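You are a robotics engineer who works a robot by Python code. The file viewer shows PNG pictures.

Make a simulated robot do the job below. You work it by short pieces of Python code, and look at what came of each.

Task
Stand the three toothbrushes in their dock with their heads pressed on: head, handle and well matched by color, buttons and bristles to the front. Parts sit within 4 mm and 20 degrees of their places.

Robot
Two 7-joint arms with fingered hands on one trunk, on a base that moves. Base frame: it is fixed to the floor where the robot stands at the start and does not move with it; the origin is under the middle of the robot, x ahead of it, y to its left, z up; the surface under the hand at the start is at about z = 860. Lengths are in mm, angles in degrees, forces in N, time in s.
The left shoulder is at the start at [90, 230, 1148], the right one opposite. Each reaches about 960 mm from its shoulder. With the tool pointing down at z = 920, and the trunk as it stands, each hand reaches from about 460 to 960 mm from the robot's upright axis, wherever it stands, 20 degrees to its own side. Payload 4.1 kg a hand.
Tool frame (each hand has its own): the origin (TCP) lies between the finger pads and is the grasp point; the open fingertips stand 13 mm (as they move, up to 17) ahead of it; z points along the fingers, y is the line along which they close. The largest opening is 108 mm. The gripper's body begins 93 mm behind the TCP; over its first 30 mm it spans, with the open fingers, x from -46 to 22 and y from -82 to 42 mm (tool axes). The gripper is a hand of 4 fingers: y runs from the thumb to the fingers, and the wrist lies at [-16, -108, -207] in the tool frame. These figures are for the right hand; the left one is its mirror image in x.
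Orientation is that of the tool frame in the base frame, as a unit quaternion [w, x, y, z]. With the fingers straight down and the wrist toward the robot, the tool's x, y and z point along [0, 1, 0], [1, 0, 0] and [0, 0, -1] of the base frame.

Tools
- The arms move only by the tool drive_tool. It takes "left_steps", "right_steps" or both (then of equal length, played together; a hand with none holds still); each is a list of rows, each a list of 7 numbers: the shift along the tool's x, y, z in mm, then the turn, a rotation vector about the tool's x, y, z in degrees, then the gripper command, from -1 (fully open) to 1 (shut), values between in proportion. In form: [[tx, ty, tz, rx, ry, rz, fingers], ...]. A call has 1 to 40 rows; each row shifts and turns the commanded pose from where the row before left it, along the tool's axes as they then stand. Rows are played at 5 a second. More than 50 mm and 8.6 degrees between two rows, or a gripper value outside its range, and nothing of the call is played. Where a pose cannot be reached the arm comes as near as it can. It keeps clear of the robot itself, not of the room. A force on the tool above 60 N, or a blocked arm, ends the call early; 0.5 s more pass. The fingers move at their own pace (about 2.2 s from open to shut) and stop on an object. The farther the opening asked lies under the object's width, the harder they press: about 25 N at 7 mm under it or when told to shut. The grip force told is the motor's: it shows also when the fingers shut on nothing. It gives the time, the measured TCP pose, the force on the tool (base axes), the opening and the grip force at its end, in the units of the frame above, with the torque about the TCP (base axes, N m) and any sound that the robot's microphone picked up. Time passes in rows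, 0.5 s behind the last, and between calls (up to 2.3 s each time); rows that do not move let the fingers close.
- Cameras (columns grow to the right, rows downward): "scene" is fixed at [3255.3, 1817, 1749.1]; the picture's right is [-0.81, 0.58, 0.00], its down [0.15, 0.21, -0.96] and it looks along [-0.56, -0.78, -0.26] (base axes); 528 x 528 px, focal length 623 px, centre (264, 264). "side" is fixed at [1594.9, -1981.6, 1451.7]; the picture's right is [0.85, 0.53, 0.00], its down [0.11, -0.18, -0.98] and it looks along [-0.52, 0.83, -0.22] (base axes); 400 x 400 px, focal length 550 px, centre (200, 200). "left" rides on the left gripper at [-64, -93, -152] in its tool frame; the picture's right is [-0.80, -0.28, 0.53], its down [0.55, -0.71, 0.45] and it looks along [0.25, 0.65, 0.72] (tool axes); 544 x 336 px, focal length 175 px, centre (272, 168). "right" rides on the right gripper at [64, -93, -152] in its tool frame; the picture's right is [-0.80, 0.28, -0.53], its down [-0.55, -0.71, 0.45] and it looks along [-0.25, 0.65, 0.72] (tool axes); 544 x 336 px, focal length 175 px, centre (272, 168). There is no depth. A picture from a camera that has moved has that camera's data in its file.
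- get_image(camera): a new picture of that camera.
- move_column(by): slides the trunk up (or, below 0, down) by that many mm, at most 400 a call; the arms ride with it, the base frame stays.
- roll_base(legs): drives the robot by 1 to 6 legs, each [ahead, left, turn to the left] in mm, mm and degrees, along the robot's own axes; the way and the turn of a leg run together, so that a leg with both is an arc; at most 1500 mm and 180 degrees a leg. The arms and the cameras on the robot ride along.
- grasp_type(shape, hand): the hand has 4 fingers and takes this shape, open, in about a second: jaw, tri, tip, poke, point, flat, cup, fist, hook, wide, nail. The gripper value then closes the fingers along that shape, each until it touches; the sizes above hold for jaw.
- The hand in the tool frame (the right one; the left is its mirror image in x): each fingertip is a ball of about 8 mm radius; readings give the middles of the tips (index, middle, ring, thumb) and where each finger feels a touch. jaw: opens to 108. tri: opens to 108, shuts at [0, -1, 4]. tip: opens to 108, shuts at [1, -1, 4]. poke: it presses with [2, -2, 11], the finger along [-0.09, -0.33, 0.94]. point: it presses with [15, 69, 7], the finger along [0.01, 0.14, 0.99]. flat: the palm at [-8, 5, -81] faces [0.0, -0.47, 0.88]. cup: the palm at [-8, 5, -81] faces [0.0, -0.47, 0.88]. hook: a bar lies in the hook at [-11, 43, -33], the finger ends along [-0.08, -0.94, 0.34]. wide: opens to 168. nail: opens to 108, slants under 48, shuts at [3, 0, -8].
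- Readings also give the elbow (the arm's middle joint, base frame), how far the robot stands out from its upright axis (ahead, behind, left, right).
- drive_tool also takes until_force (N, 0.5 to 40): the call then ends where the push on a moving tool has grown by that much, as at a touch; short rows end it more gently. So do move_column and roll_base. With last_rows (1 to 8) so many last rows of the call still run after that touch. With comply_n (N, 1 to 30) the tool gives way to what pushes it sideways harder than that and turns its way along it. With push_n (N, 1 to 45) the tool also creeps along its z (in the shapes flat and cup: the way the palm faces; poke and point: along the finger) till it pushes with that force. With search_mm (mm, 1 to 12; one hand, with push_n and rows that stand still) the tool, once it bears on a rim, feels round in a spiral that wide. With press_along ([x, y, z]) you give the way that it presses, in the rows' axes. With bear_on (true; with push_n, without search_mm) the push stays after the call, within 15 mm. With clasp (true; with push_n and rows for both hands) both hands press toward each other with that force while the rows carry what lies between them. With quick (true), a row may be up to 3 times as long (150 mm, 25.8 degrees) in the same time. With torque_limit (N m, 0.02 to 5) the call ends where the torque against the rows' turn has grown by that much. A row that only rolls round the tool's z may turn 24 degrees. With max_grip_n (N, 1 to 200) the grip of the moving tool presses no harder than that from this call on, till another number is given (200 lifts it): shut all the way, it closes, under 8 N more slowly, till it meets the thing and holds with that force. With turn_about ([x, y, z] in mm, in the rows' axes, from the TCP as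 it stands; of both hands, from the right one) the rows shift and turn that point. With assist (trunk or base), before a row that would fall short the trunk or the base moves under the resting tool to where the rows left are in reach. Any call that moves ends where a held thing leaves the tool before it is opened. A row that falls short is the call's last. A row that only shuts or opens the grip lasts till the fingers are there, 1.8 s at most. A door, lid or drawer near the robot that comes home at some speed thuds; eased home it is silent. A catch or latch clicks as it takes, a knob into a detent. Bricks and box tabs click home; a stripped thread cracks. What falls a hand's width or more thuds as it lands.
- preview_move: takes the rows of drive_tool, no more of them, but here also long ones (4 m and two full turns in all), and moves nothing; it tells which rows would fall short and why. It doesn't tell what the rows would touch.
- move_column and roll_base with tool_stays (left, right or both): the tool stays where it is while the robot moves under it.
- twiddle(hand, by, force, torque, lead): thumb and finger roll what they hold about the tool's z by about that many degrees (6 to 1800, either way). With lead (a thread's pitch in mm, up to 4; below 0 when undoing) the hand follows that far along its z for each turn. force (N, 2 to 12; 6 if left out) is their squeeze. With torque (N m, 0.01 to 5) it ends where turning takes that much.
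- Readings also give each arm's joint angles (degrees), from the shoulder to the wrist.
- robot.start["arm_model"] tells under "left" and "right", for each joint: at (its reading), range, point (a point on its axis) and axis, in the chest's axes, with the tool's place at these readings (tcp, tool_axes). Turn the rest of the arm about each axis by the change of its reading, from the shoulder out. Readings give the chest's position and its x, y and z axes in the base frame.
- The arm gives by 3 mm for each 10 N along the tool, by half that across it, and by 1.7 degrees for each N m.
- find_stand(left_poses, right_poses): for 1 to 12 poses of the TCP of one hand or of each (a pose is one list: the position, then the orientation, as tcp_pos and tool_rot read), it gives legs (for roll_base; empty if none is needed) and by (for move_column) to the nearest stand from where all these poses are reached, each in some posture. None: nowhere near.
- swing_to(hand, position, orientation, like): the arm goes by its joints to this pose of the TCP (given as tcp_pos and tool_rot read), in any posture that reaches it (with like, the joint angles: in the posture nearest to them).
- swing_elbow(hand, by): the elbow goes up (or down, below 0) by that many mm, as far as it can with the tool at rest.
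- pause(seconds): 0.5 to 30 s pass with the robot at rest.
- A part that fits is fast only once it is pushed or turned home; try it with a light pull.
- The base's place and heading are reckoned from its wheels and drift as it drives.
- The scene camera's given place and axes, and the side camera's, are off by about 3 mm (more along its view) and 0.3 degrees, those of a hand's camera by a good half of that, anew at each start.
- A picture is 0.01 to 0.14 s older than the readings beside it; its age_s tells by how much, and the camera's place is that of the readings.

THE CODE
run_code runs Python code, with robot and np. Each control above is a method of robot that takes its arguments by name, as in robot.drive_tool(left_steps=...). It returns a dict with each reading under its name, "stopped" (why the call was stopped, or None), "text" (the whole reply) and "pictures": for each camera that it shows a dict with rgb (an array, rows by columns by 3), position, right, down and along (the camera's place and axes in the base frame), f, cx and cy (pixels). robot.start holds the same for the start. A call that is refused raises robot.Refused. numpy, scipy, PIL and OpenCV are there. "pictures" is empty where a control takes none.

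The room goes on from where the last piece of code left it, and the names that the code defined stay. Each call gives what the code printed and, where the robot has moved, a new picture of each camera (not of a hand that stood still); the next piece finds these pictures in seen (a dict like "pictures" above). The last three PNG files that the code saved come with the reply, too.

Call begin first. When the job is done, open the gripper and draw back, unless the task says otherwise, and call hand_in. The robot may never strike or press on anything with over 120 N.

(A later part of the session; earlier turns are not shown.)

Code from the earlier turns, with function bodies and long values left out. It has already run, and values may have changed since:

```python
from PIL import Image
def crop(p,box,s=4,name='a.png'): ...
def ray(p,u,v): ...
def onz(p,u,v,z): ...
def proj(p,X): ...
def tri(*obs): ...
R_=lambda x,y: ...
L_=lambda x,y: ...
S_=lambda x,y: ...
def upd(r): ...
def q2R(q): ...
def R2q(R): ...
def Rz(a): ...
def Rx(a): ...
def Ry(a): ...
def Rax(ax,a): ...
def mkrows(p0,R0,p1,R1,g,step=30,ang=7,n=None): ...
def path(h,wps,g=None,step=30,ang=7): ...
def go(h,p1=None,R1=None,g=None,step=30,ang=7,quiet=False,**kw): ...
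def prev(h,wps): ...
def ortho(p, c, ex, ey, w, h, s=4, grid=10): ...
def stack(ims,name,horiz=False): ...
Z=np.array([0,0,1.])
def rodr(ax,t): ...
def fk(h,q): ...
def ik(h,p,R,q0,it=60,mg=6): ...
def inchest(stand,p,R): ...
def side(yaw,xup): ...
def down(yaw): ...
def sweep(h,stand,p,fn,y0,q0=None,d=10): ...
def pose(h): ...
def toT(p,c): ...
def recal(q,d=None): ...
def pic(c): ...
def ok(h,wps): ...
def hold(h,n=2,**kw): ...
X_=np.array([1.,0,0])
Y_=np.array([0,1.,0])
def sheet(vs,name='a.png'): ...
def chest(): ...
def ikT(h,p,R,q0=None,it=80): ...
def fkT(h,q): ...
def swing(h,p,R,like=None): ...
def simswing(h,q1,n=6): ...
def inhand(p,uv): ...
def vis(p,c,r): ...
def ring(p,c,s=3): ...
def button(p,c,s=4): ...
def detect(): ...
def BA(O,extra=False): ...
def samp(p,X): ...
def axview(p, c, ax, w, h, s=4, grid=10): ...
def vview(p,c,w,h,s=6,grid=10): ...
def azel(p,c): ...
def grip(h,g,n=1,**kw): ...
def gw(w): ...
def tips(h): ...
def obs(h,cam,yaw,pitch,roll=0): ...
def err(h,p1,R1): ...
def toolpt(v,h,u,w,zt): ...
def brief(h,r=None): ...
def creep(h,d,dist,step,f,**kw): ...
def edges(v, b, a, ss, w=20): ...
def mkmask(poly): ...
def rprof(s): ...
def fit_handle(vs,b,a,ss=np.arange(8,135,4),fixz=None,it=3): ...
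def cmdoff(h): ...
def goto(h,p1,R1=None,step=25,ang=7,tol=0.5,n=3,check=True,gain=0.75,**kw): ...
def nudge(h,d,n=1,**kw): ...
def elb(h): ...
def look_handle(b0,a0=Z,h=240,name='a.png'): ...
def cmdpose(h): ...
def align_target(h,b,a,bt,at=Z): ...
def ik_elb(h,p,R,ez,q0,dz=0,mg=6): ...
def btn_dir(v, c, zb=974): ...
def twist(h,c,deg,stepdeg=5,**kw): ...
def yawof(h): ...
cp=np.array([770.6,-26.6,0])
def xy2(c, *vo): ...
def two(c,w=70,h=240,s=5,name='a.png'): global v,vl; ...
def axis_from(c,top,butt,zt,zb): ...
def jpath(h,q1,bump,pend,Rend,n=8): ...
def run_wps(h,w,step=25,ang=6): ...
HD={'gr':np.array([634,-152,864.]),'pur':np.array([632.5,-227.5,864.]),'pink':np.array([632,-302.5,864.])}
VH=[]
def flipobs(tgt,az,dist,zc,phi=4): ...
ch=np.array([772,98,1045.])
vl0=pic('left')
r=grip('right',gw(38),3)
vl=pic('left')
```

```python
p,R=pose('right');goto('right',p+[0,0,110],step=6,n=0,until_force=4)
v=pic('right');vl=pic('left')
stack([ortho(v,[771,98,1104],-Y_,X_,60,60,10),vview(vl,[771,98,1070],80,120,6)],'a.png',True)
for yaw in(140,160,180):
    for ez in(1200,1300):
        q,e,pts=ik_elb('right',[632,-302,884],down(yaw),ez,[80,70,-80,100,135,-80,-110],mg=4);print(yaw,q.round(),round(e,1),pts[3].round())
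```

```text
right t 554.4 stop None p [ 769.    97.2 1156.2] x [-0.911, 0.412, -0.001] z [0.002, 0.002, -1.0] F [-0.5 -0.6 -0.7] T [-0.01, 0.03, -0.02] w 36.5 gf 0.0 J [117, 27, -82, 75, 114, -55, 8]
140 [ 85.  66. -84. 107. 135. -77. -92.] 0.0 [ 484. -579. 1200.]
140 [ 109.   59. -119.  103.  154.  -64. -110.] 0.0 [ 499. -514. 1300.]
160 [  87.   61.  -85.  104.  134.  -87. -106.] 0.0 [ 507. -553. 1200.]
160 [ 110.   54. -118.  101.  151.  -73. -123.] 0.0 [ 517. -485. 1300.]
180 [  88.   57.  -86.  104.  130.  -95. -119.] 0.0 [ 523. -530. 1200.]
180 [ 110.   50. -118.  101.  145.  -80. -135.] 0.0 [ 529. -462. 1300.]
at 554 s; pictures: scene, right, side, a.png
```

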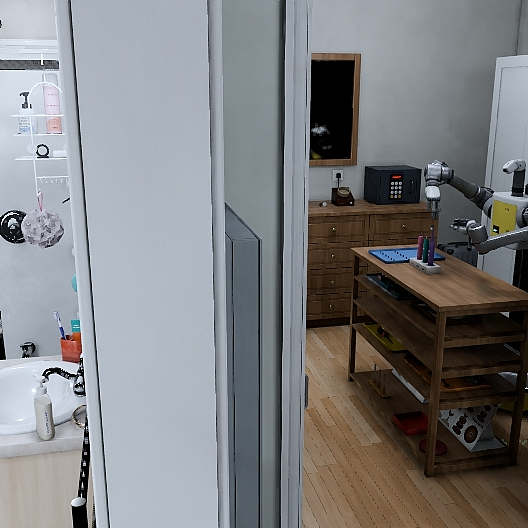

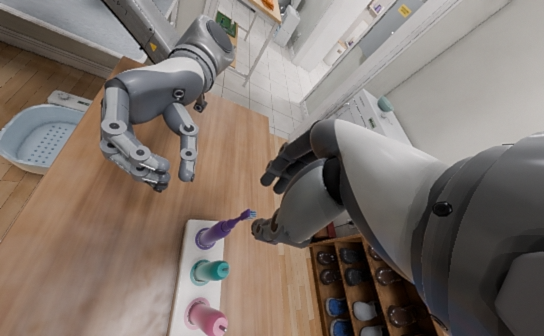

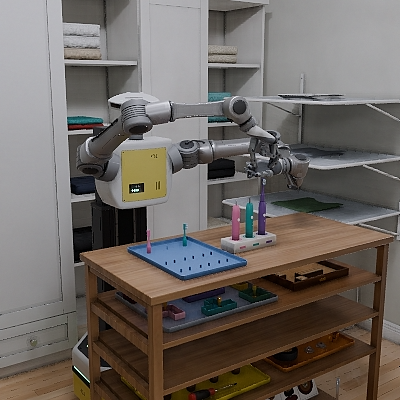

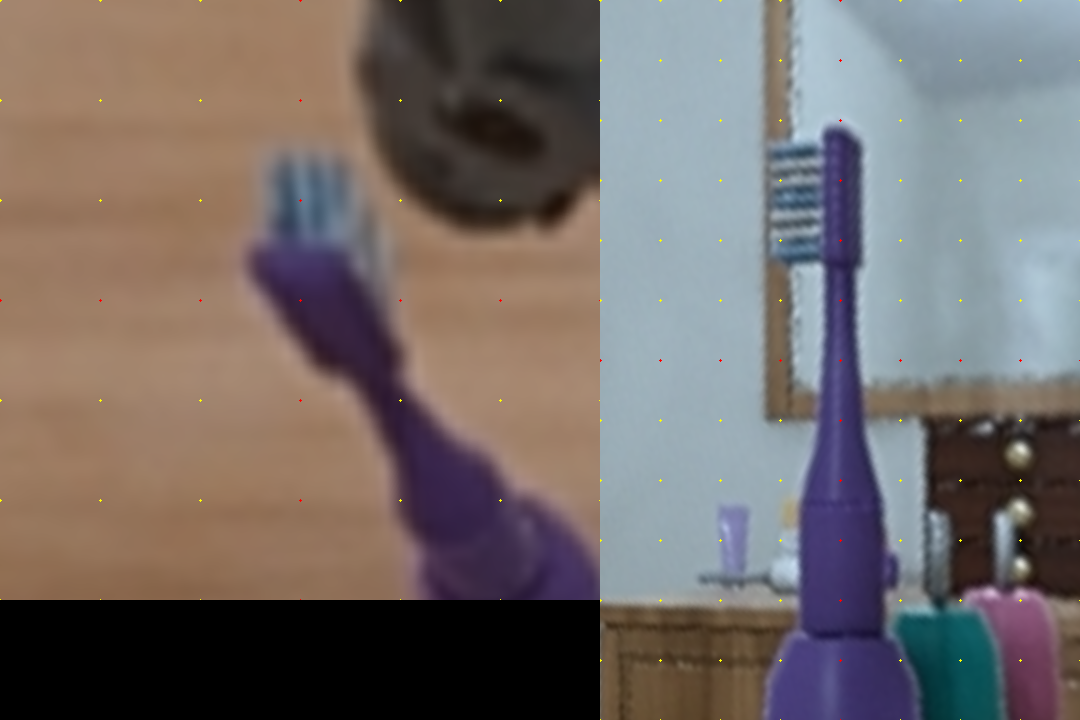

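```python
c=HD['pink'];Rh=down(175)
print(ok('right',[([720,-200,1150],down(80)),([660,-290,1030],down(120)),(c+[0,0,115],Rh),(c+[0,0,20],Rh)]))
goto('right',[720,-200,1150],down(80),n=0)
goto('right',[650,-300,1000],down(95),n=0);va=pic('right')
goto('right',[640,-302,985],down(135),n=0);vb=pic('right')
goto('right',c+[0,0,115],Rh,n=1);v=pic('right');print(elb('right'))
W=[va,vb,v,VH[3]];print([azel(x,c) for x in W])
stack([vview(x,c+[0,0,40],50,130,6) for x in W],'a.png',True)
stack([ortho(x,c+[0,0,81],-Y_,X_,50,50,8) for x in W],'b.png',True)
```

```text
True
right t 557.6 stop None p [ 721.8 -201.1 1150.1] x [-0.986, 0.168, 0.003] z [-0.004, -0.002, -1.0] F [ 0.   0.  -0.3] T [0.02, -0.01, 0.0] w 36.5 gf 0.1 J [106, 66, -74, 101, 129, -65, -22]
right t 560.2 stop None p [ 653.7 -298.7  999.4] x [-0.996, -0.085, -0.008] z [0.007, 0.004, -1.0] F [ 1.3  0.1 -0.6] T [0.0, -0.03, 0.0] w 36.5 gf 0.0 J [88, 79, -75, 117, 130, -60, -46]
right t 562.1 stop None p [ 641.4 -302.8  985.4] x [-0.706, -0.708, 0.002] z [-0.003, 0.001, -1.0] F [-0.2  0.5  0. ] T [-0.02, 0.0, 0.03] w 36.5 gf 0.1 J [86, 69, -70, 106, 138, -86, -80]
right t 564.2 stop None p [ 630.2 -301.2  978.8] x [-0.091, -0.996, -0.001] z [-0.002, 0.001, -1.0] F [ 0.7 -0.1 -0.2] T [0.03, -0.05, 0.01] w 36.5 gf 0.0 J [86, 60, -69, 104, 136, -106, -106]
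[ 508.1 -553.8 1200. ]
[(71, 71, 304), (107, 68, 297), (143, 67, 291), (-42, 64, 306)]
at 564 s; pictures: scene, right, side, a.png, b.png
```

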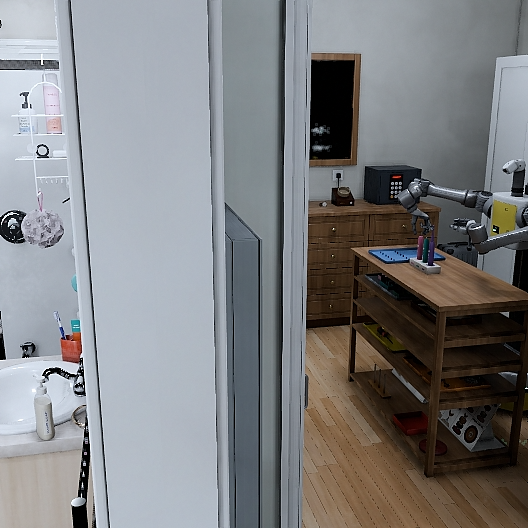

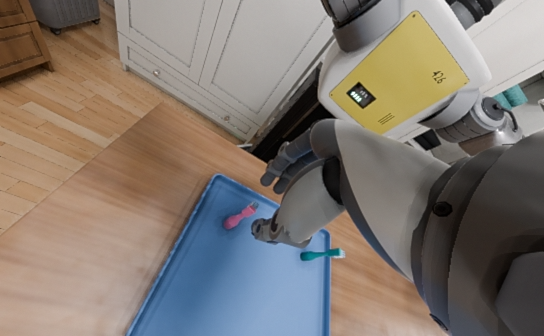

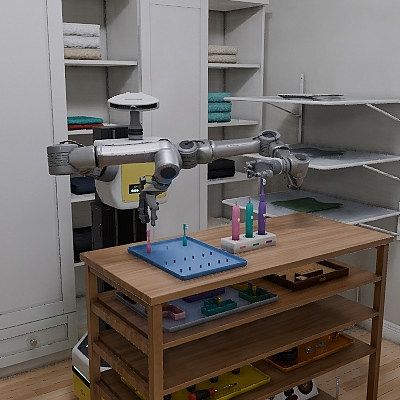

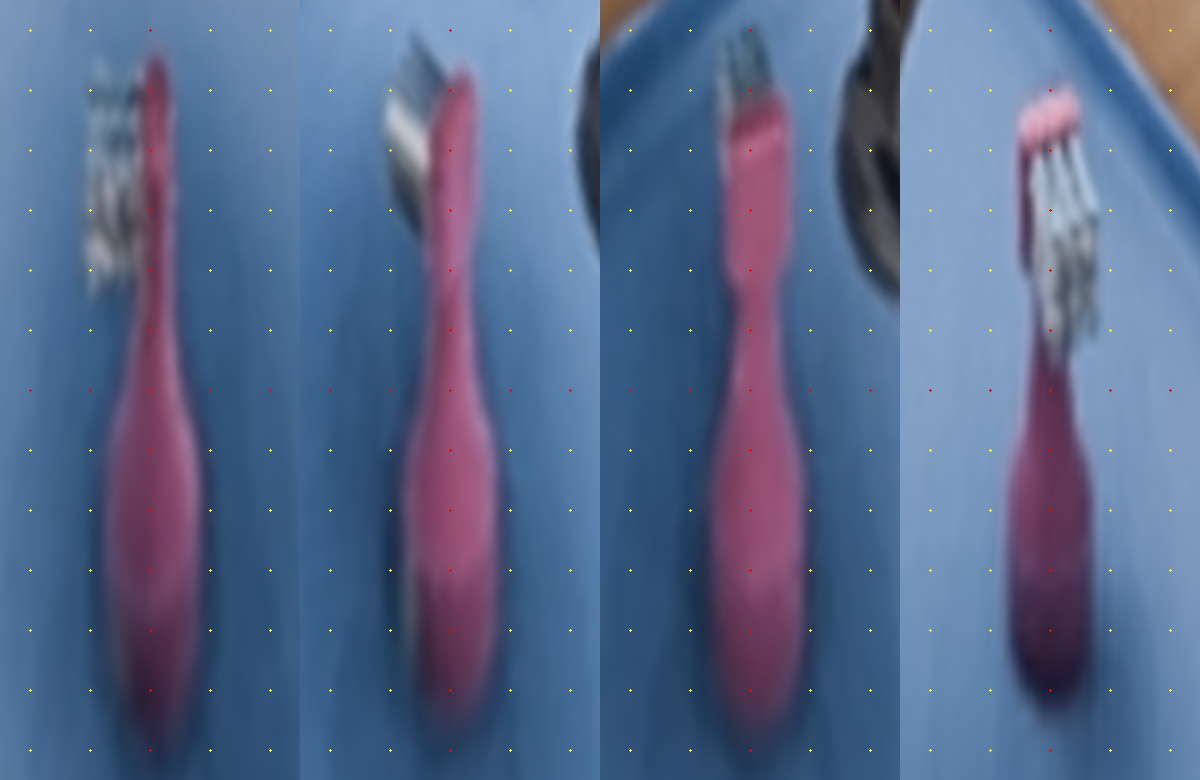

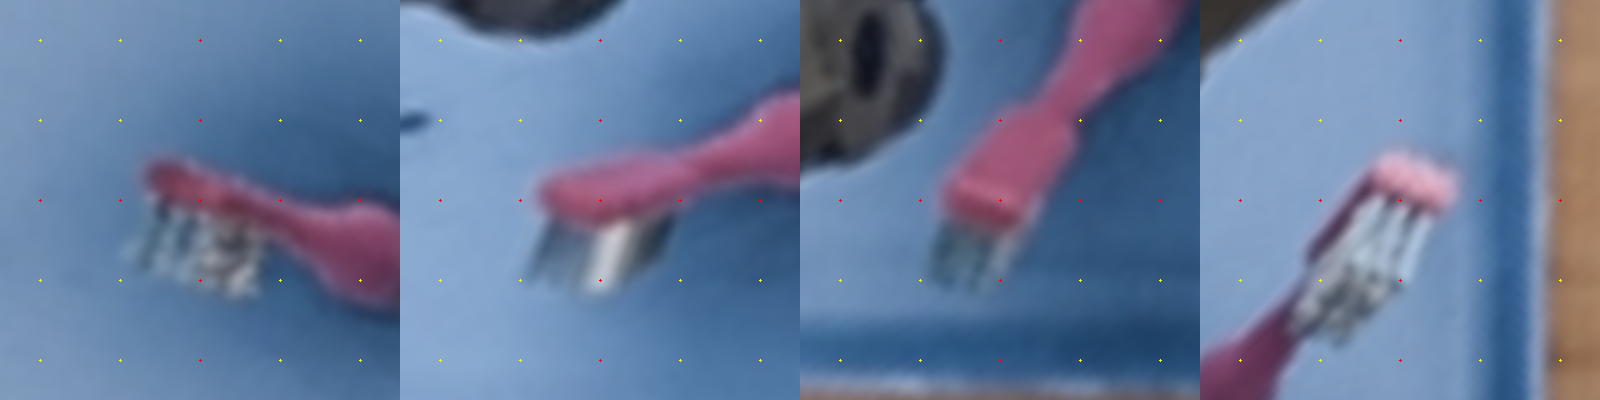

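```python
c=np.array([632.6,-302,864.]);tg=c+[0,0,19.5]-0.8*Rh[:,1]
grip('right',gw(41),2)
goto('right',tg+[0,0,85],Rh,step=5,n=2)
goto('right',tg+[0,0,45],Rh,step=6,n=1,until_force=3.5)
goto('right',tg,Rh,step=5,n=3,until_force=3.5);print(tg,elb('right'))
def headcheck(h='right'):
    v=pic(h);p,R=pose(h);c0=p+R@np.array([0,0.8,0]);c0[2]=894
    stack([vview(v,c0,70,130,8),Image.fromarray(v['rgb']).crop((210,140,330,270)).resize((960,1040),Image.BICUBIC)],'a.png',True)
headcheck()
```

```text
right t 567.4 stop None p [ 634.3 -301.9  969.6] x [-0.09, -0.996, 0.001] z [-0.006, -0.001, -1.0] F [0.4 0.3 0. ] T [0.01, -0.02, 0.01] w 38.5 gf 0.1 J [85, 59, -69, 104, 134, -106, -106]
right t 569.9 stop None p [ 632.8 -302.3  929.7] x [-0.081, -0.997, -0.002] z [0.004, 0.002, -1.0] F [ 0.7 -0.1  0.5] T [-0.01, 0.02, -0.01] w 38.5 gf 0.0 J [82, 59, -71, 105, 130, -102, -108]
right t 574.6 stop None p [ 634.3 -301.3  883.7] x [-0.083, -0.997, 0.001] z [-0.003, -0.0, -1.0] F [-0.3  0.5 -0.3] T [0.0, 0.02, -0.01] w 38.5 gf 0.0 J [78, 57, -73, 105, 125, -100, -110]
[ 633.4 -302.1  883.5] [ 518.2 -549.4 1150.7]
at 575 s; pictures: scene, right, side, a.png
```

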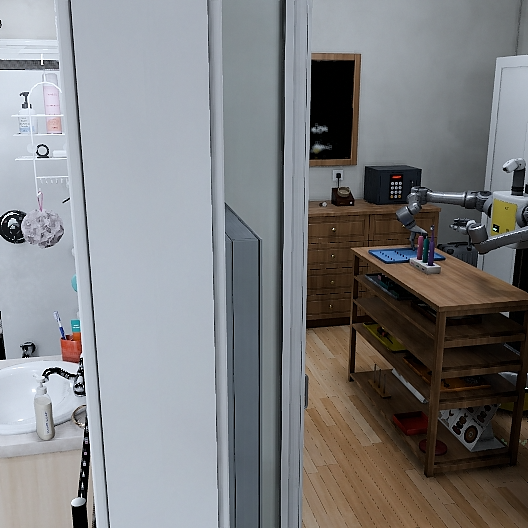

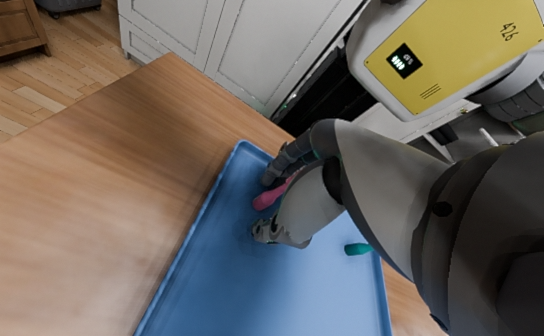

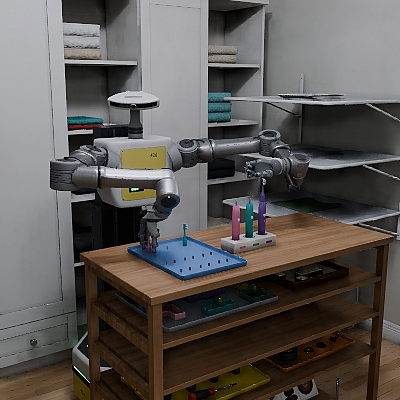

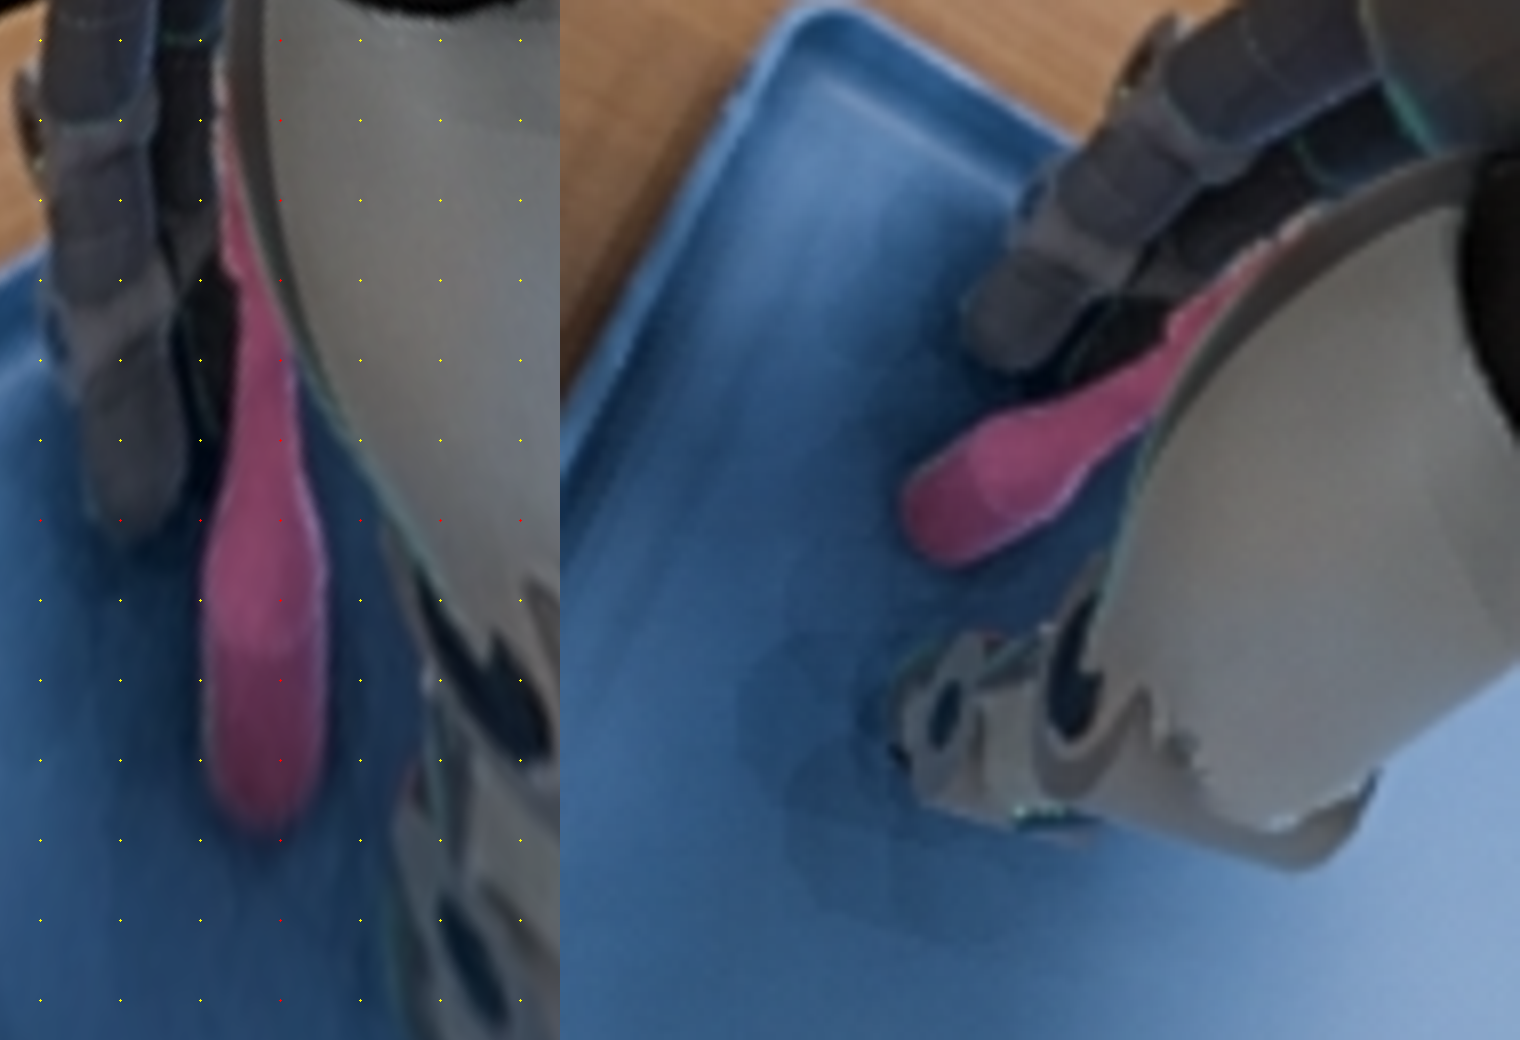

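```python
nudge('right',[-1.1,-1.3,0]);r=grip('right',gw(22),2,max_grip_n=6);brief('right',r)
headcheck()
```

```text
right t 575.2 stop None p [ 634.  -303.1  883.5] x [-0.083, -0.997, 0.0] z [0.0, 0.0, -1.0] F [-0.1  0.1 -0.5] T [0.02, -0.0, 0.03] w 38.5 gf 0.0 J [78, 57, -73, 105, 125, -100, -110]
right t 576.8 stop None p [ 634.  -303.   883.4] x [-0.083, -0.997, 0.0] z [0.0, 0.0, -1.0] F [-0.2  0.1 -0.1] T [0.02, -0.0, -0.01] w 21.1 gf 0.0 J [78, 57, -73, 105, 125, -100, -110]
at 577 s; pictures: scene, right, side, a.png
```

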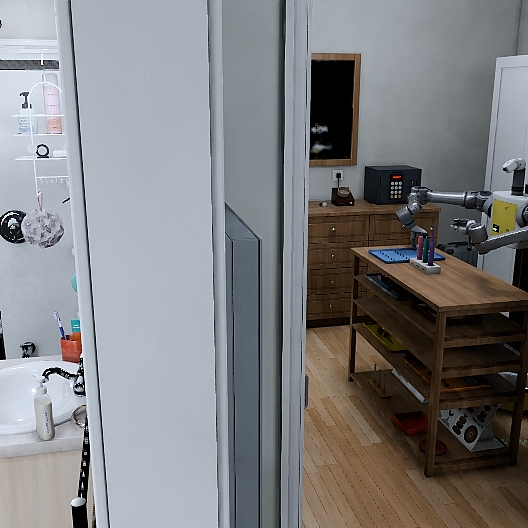

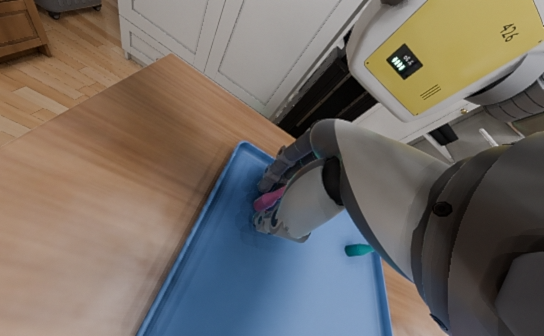

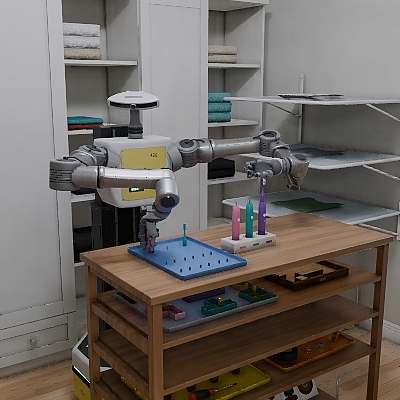

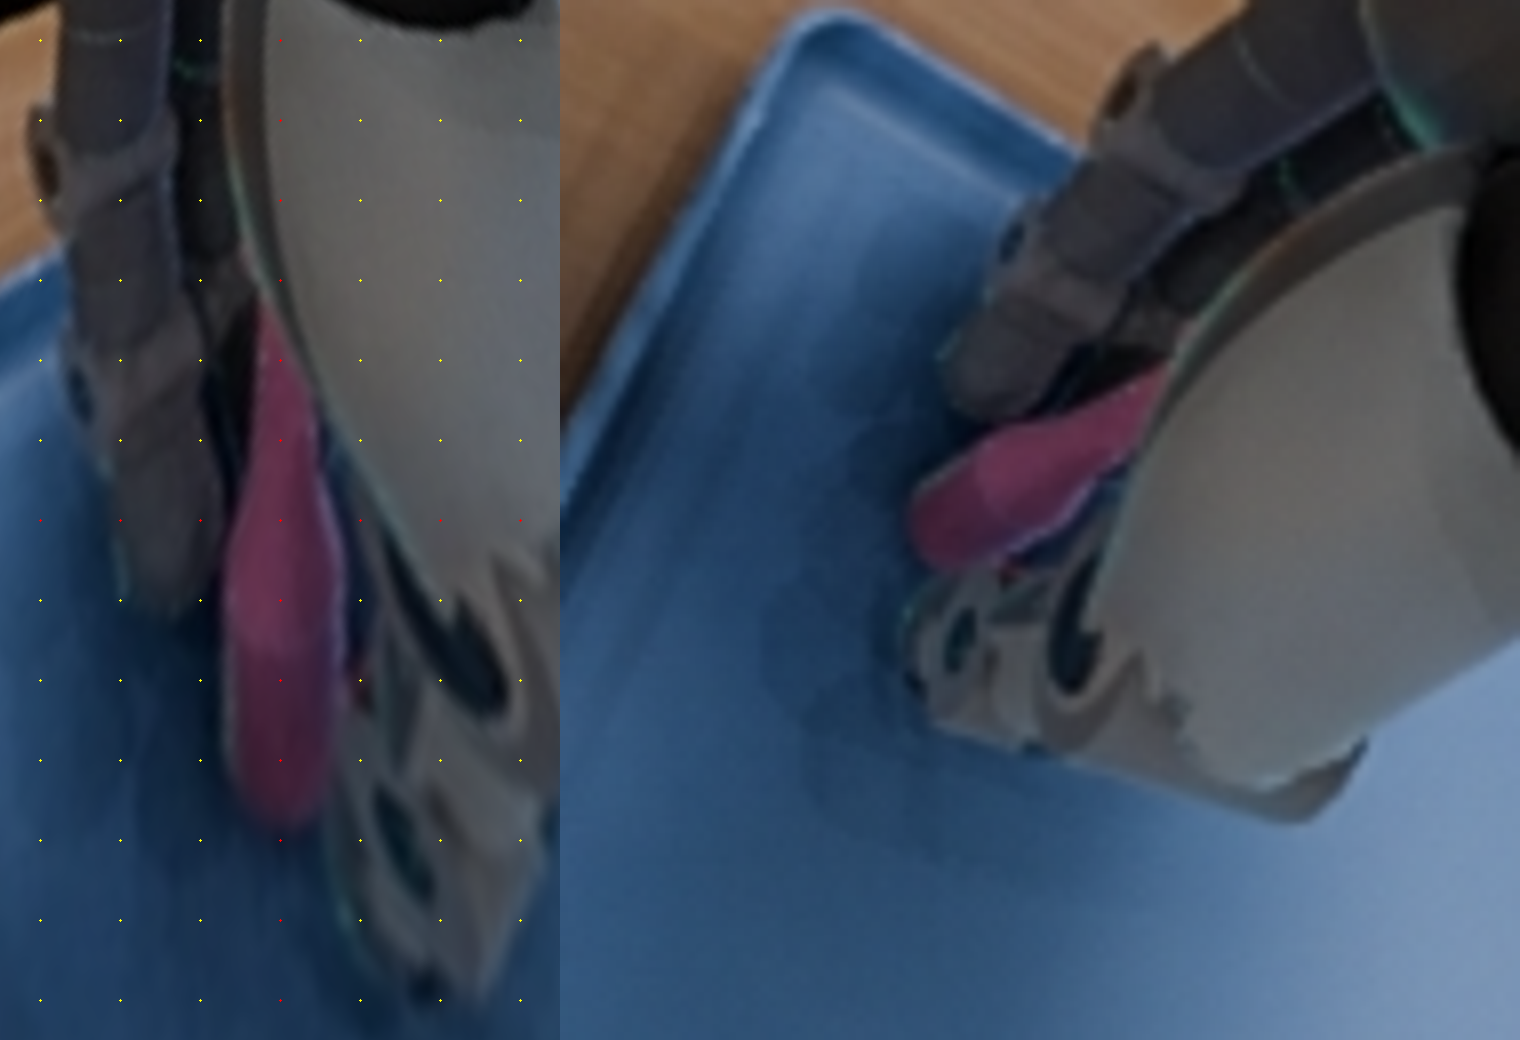

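```python
r=grip('right',gw(17),2,max_grip_n=6)
r=grip('right',1.0,4,max_grip_n=6);brief('right',r);tips('right');ypick=yawof('right');print(ypick)
nudge('right',[0,0,8],3)
r=hold('right',4);brief('right',r)
headcheck()
```

```text
right t 579.3 stop None p [ 633.9 -303.   883.4] x [-0.083, -0.997, 0.001] z [-0.003, -0.0, -1.0] F [-0.7 -0.1 -0.1] T [-0.01, 0.01, 0.01] w 8.5 gf 5.7 J [78, 57, -73, 105, 126, -100, -110]
    right_touch [[5.0, 6.8, 3.4], [-5.2, 6.1, 4.1], None, [1.3, -5.8, 2.7]]
tri g 1.0 w 8.5 gf 5.7 [[9.4, 10.8, 3.9], [-9.3, 10.3, 4.1], [-26.5, -7.1, -66.4], [0.6, -11.9, 1.4]]
175.24499979313794
right t 580.2 stop None p [ 632.6 -303.8  892.5] x [-0.083, -0.997, 0.0] z [0.0, 0.0, -1.0] F [ 0.1 -0.1  0.9] T [0.0, 0.0, -0.01] w 6.7 gf 5.7 J [78, 57, -72, 105, 126, -100, -109]
    right_touch [[5.4, 7.1, 3.4], [-5.0, 6.5, 4.5], None, [1.5, -4.6, 2.8]]
right t 581.1 stop None p [ 632.5 -303.8  892.4] x [-0.083, -0.997, 0.0] z [0.0, 0.0, -1.0] F [-0.1 -0.1 -0. ] T [-0.01, -0.02, -0.01] w 6.8 gf 6.5 J [78, 57, -72, 105, 126, -100, -109]
    right_touch [[5.5, 6.9, 3.5], [-4.6, 5.6, 3.8], None, [0.7, -5.5, 3.2]]
at 581 s; pictures: scene, right, side, a.png
```

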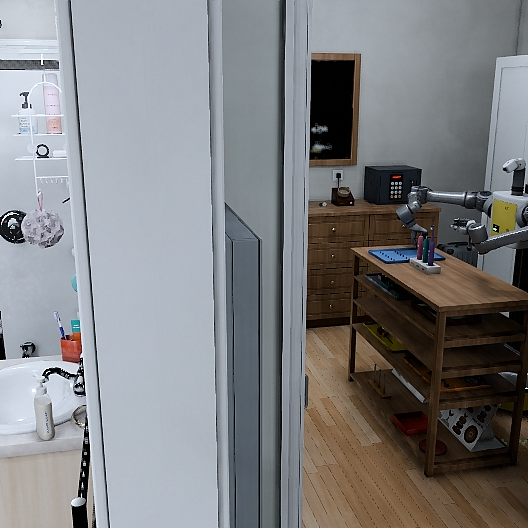

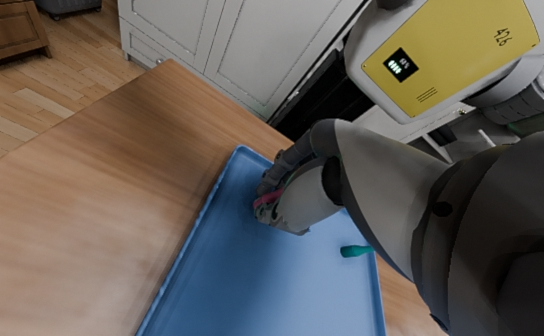

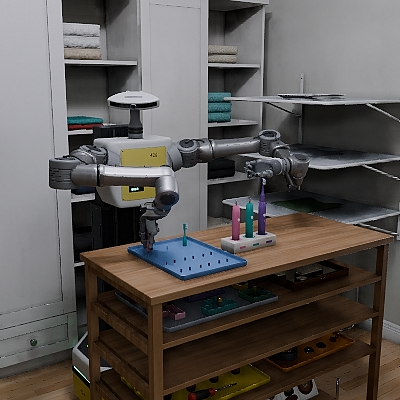

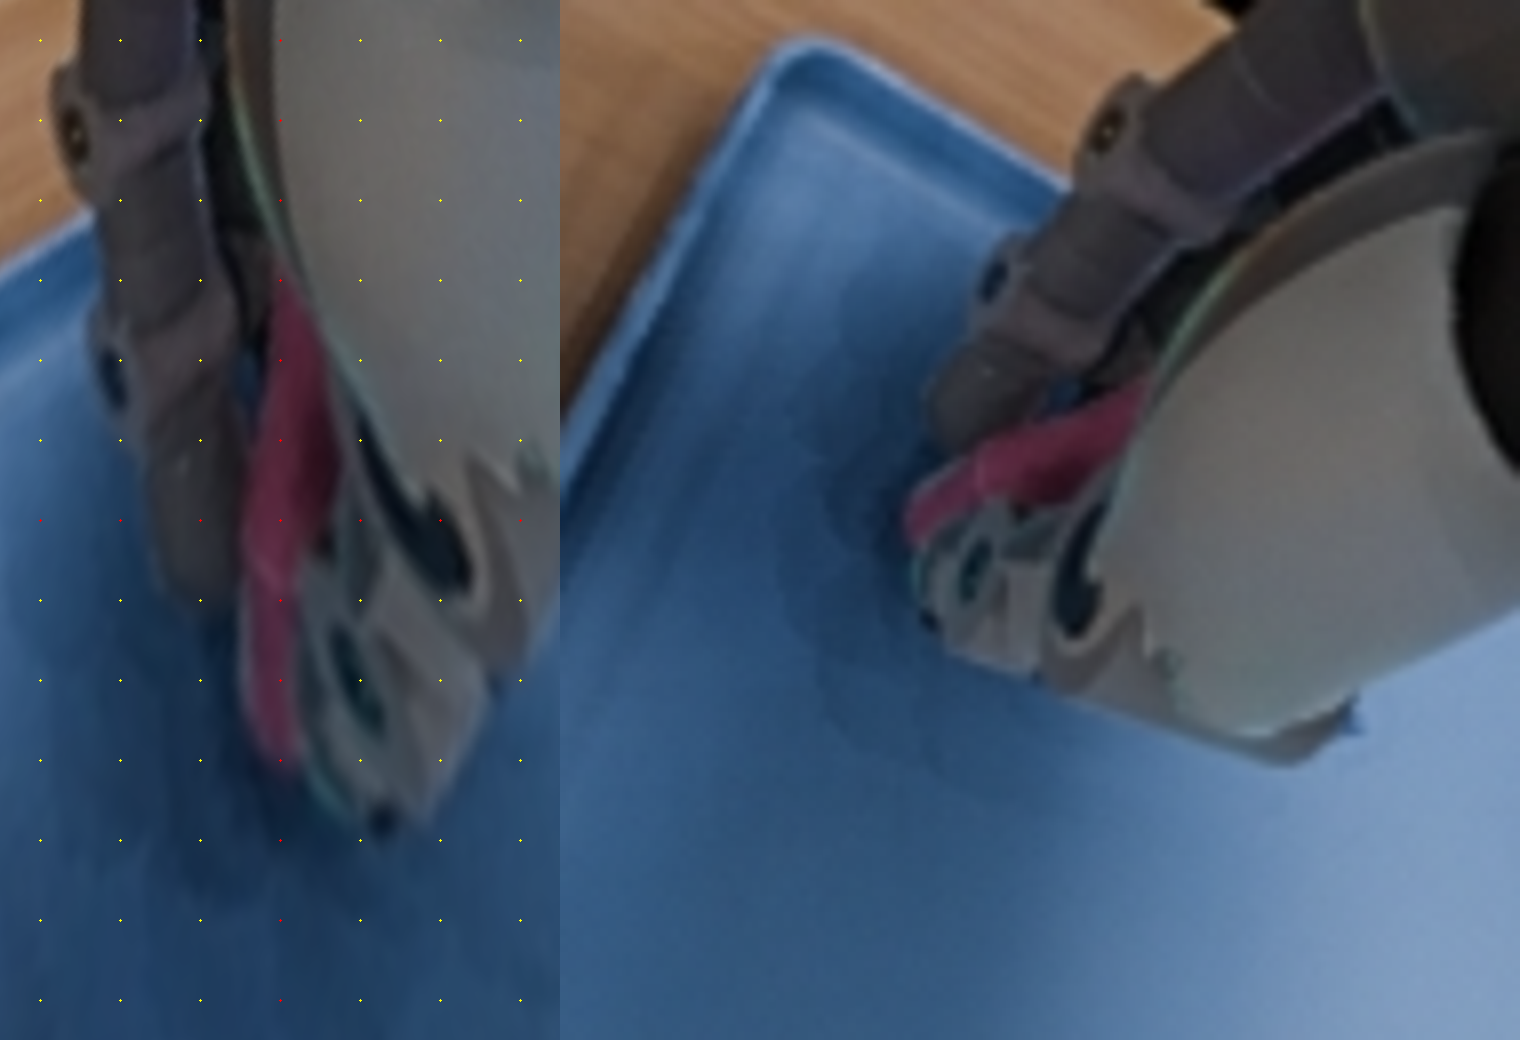

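```python
pL,RL=flipobs(cp,-72,270,1020,6)
keys=np.array([[0,0,13],[0,-50,-55],[0,-82,-100],[0,-130,-170],[-64,-120,-152],[0,-160,-207]])
print(pL,(pL+keys@RL.T).round(),ikT('left',pL,RL))
goto('left',pL,RL,step=10,n=0);print(elb('left'))
goto('right',[633,-303,1010],Rh,step=12,n=0)
goto('right',[720,-260,1110],down(95),step=20,ang=6,n=0)
Rpl=down(ypick-159)
goto('right',[770,-130,1120],Rpl,step=20,ang=6,n=0)
goto('right',[770,-26.5,1110],Rpl,step=15,n=0)
goto('right',[770,-26.5,1084],Rpl,step=6,n=2);print(elb('right'))
ch=np.array([770,-26.5,1045.]);two(ch+[0,0,25],90,130,8)
```

```text
[ 664.    53.5 1084. ] [[ 669.   42. 1084.]
 [ 687.  124. 1084.]
 [ 698.  178. 1084.]
 [ 714.  262. 1084.]
 [ 712.  241. 1020.]
 [ 726.  308. 1084.]] (array([ 60.4,  76.9, -71.4, 105.8,   4.7,  61.9, -16.9]), np.float64(7.773815198885461e-05))
left t 583.5 stop None p [ 664.7   54.9 1084.9] x [-0.004, -0.002, 1.0] z [0.408, -0.913, 0.0] F [0.3 0.9 0.2] T [-0.0, 0.01, 0.0] w 8.7 gf 0.1 J [66, 79, -80, 108, 9, 62, -22]
    right_touch [[4.7, 7.0, 5.2], [-4.1, 5.7, 3.9], None, [0.8, -5.3, 3.4]]
[ 398.8  478.2 1157.2]
right t 586.2 stop None p [ 632.4 -301.8 1008.9] x [-0.091, -0.996, 0.002] z [-0.001, -0.002, -1.0] F [-1.1 -0.   0.3] T [-0.01, -0.03, -0.01] w 6.7 gf 5.9 J [87, 60, -66, 103, 137, -109, -104]
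    right_touch [[5.0, 7.6, 3.8], [-4.6, 6.2, 4.4], None, [1.2, -4.7, 3.2]]
right t 589.7 stop None p [ 720.2 -261.  1110.1] x [-0.996, -0.091, -0.004] z [0.004, -0.001, -1.0] F [-0.4  0.1  0.4] T [-0.01, -0.04, -0.04] w 6.7 gf 6.2 J [98, 68, -71, 97, 135, -74, -44]
    right_touch [[5.2, 6.9, 4.0], [-4.2, 6.0, 3.9], None, [0.7, -4.8, 3.2]]
right t 593.2 stop None p [ 770.1 -130.4 1119.3] x [-0.278, 0.96, 0.001] z [0.001, 0.002, -1.0] F [0.4 0.6 0.3] T [0.01, 0.01, -0.04] w 6.7 gf 5.9 J [121, 54, -99, 112, 85, -57, 72]
    right_touch [[4.1, 6.6, 3.7], [-5.2, 5.5, 3.7], None, [1.1, -4.6, 2.5]]
right t 595.3 stop None p [ 770.6  -26.1 1108.1] x [-0.278, 0.96, -0.001] z [0.002, -0.001, -1.0] F [-0.6  0.2  0.4] T [0.03, 0.04, 0.0] w 6.7 gf 6.6 J [121, 40, -97, 104, 84, -59, 78]
    right_touch [[4.4, 7.2, 4.0], [-5.2, 5.9, 3.7], None, [0.7, -5.4, 2.9]]
right t 599.5 stop None p [ 770.4  -25.2 1085.5] x [-0.28, 0.96, -0.001] z [-0.001, -0.002, -1.0] F [ 0.9  0.5 -0.1] T [0.02, 0.03, 0.01] w 7.2 gf 6.0 J [120, 40, -99, 105, 81, -57, 81]
    right_touch [[5.8, 6.4, 3.6], [-4.8, 6.1, 4.1], None, [1.0, -4.6, 2.7]]
[ 525.7 -384.1 1353.3]
(-18, 56, 202) (-72, -10, 274)
at 600 s; pictures: scene, right, left, side, a.png
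```

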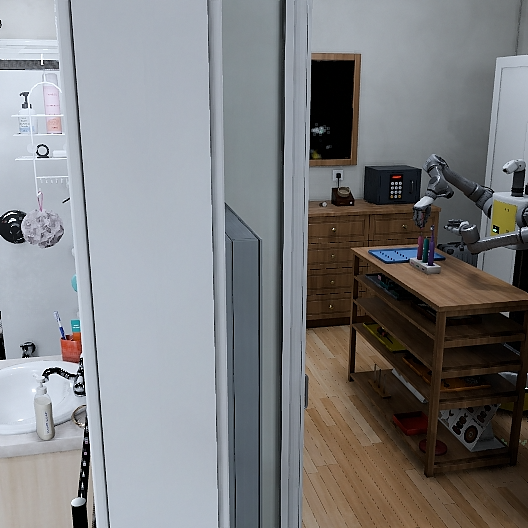

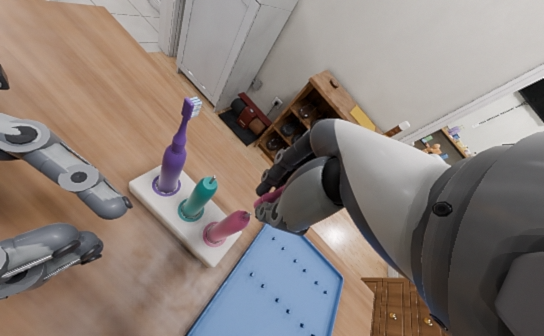

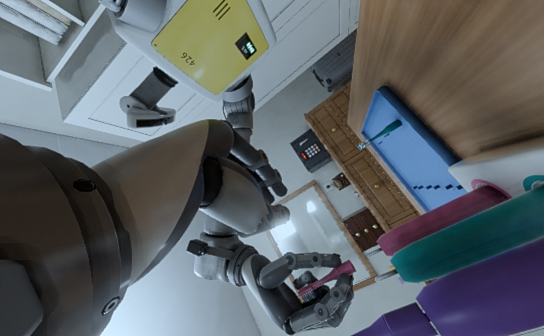

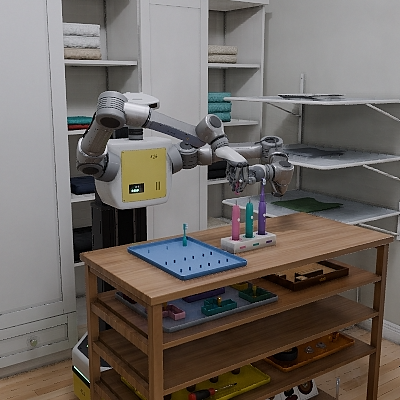

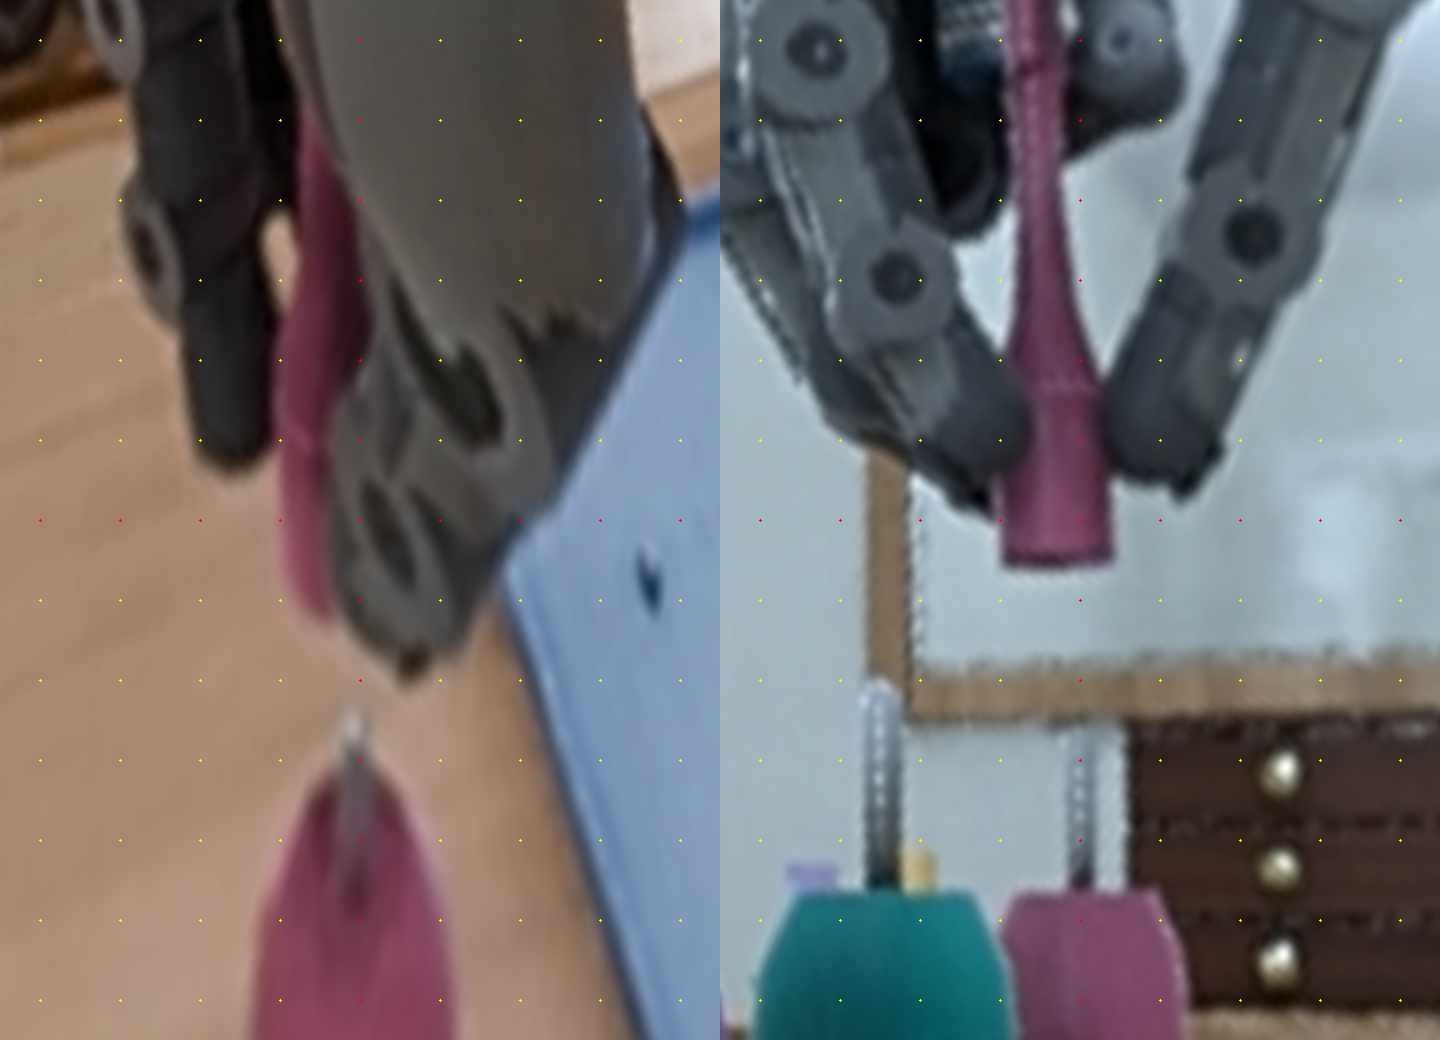

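```python
b,a=axis_from(ch,(-4.3,-5.5),(-3.1,-2.9),1125,1065)
sh=xy2(ch,(v,-0.75),(vl,0.1));print(sh)
pt,Rt=align_target('right',b,a,[sh[0],sh[1],1051]);print(pt)
goto('right',pt,Rt,step=4,ang=1.5,n=2)
two(ch+[0,0,20],60,110,10)
```

```text
butt [ 772.2  -23.9 1065. ] axis [0.042, 0.009, 0.999]
[769.6 -25.6]
[ 767.   -27.1 1071.4]
right t 602.8 stop None p [ 766.7  -26.2 1071. ] x [-0.278, 0.96, -0.006] z [0.043, 0.006, -0.999] F [-0.3  0.2 -0.4] T [0.02, 0.01, -0.01] w 7.2 gf 5.8 J [119, 41, -100, 109, 75, -57, 86]
    right_touch [[5.1, 6.9, 3.6], [-5.4, 7.0, 4.1], None, [0.7, -4.6, 3.0]]
(-15, 53, 197) (-72, -9, 273)
at 603 s; pictures: scene, right, side, a.png
```

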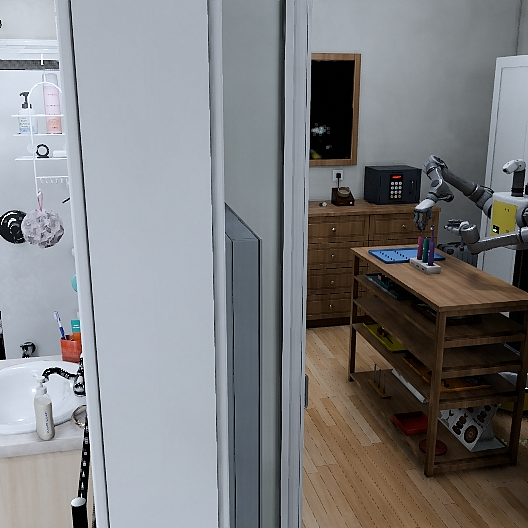

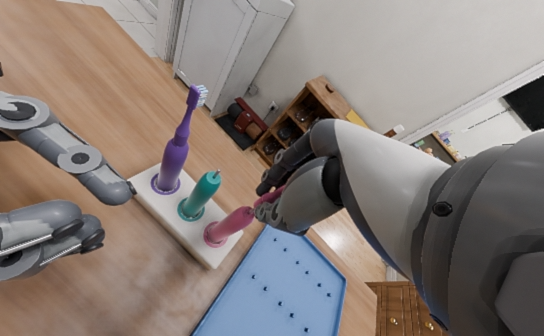

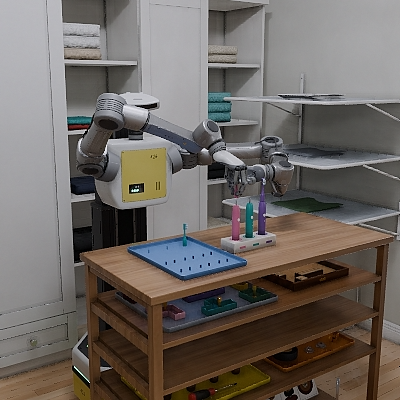

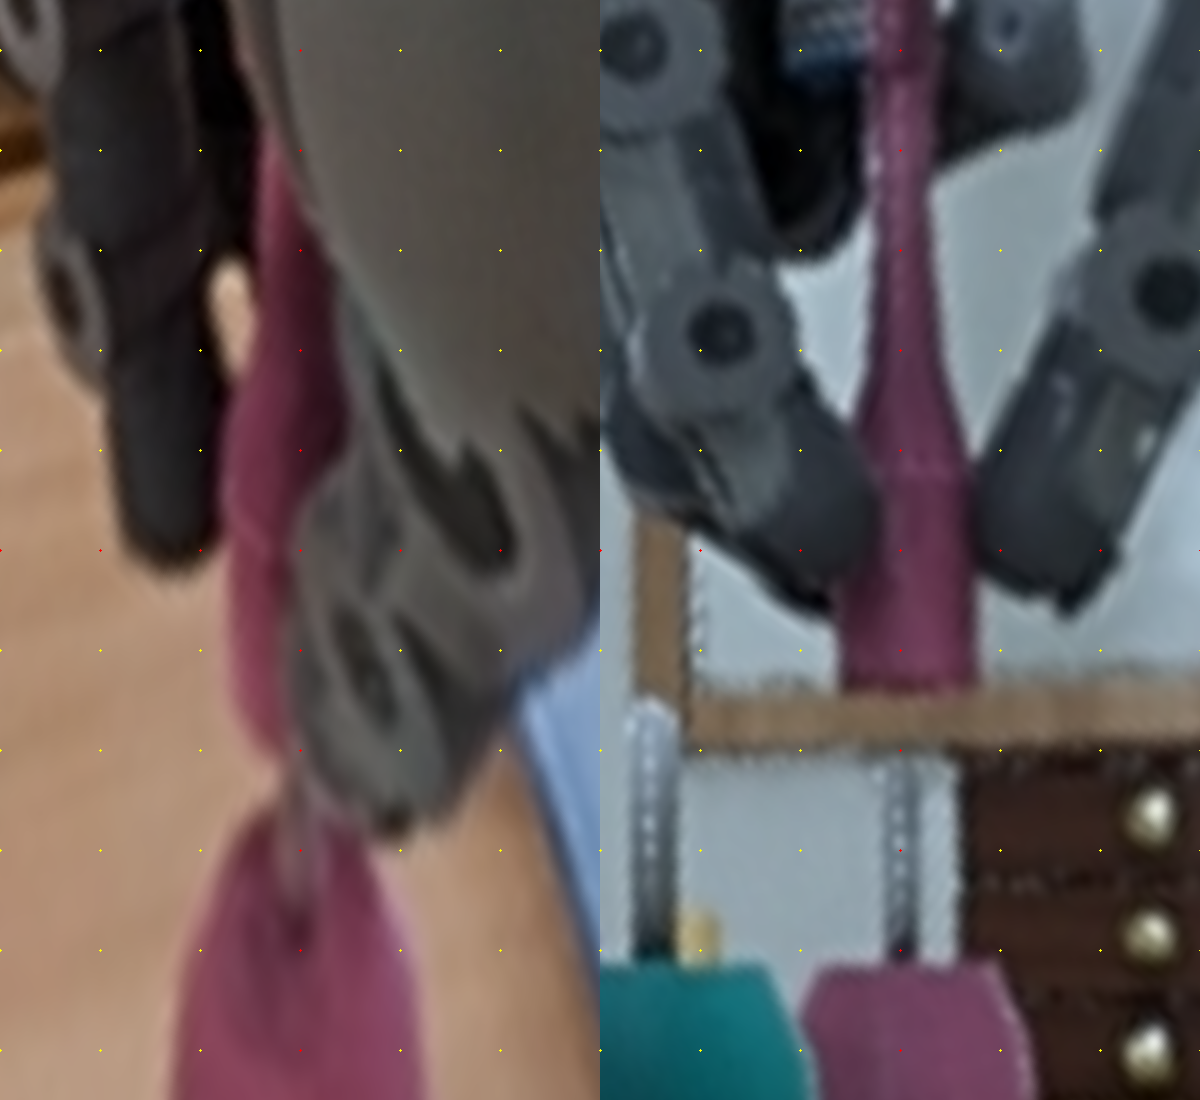

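```python
nudge('right',[0.7,-0.4,-3.5],3)
two(ch,50,80,12)
```

```text
right t 604.1 stop None p [ 767.4  -25.4 1069.6] x [-0.278, 0.96, -0.006] z [0.043, 0.006, -0.999] F [-0.4  0.2  0.2] T [0.04, -0.01, 0.01] w 8.0 gf 6.0 J [119, 40, -100, 108, 74, -57, 86]
    right_touch [[5.2, 7.1, 3.8], [-5.0, 6.2, 3.8], None, [1.2, -5.3, 2.6]]
(-16, 55, 211) (-72, -5, 271)
at 604 s; pictures: scene, side, a.png
```

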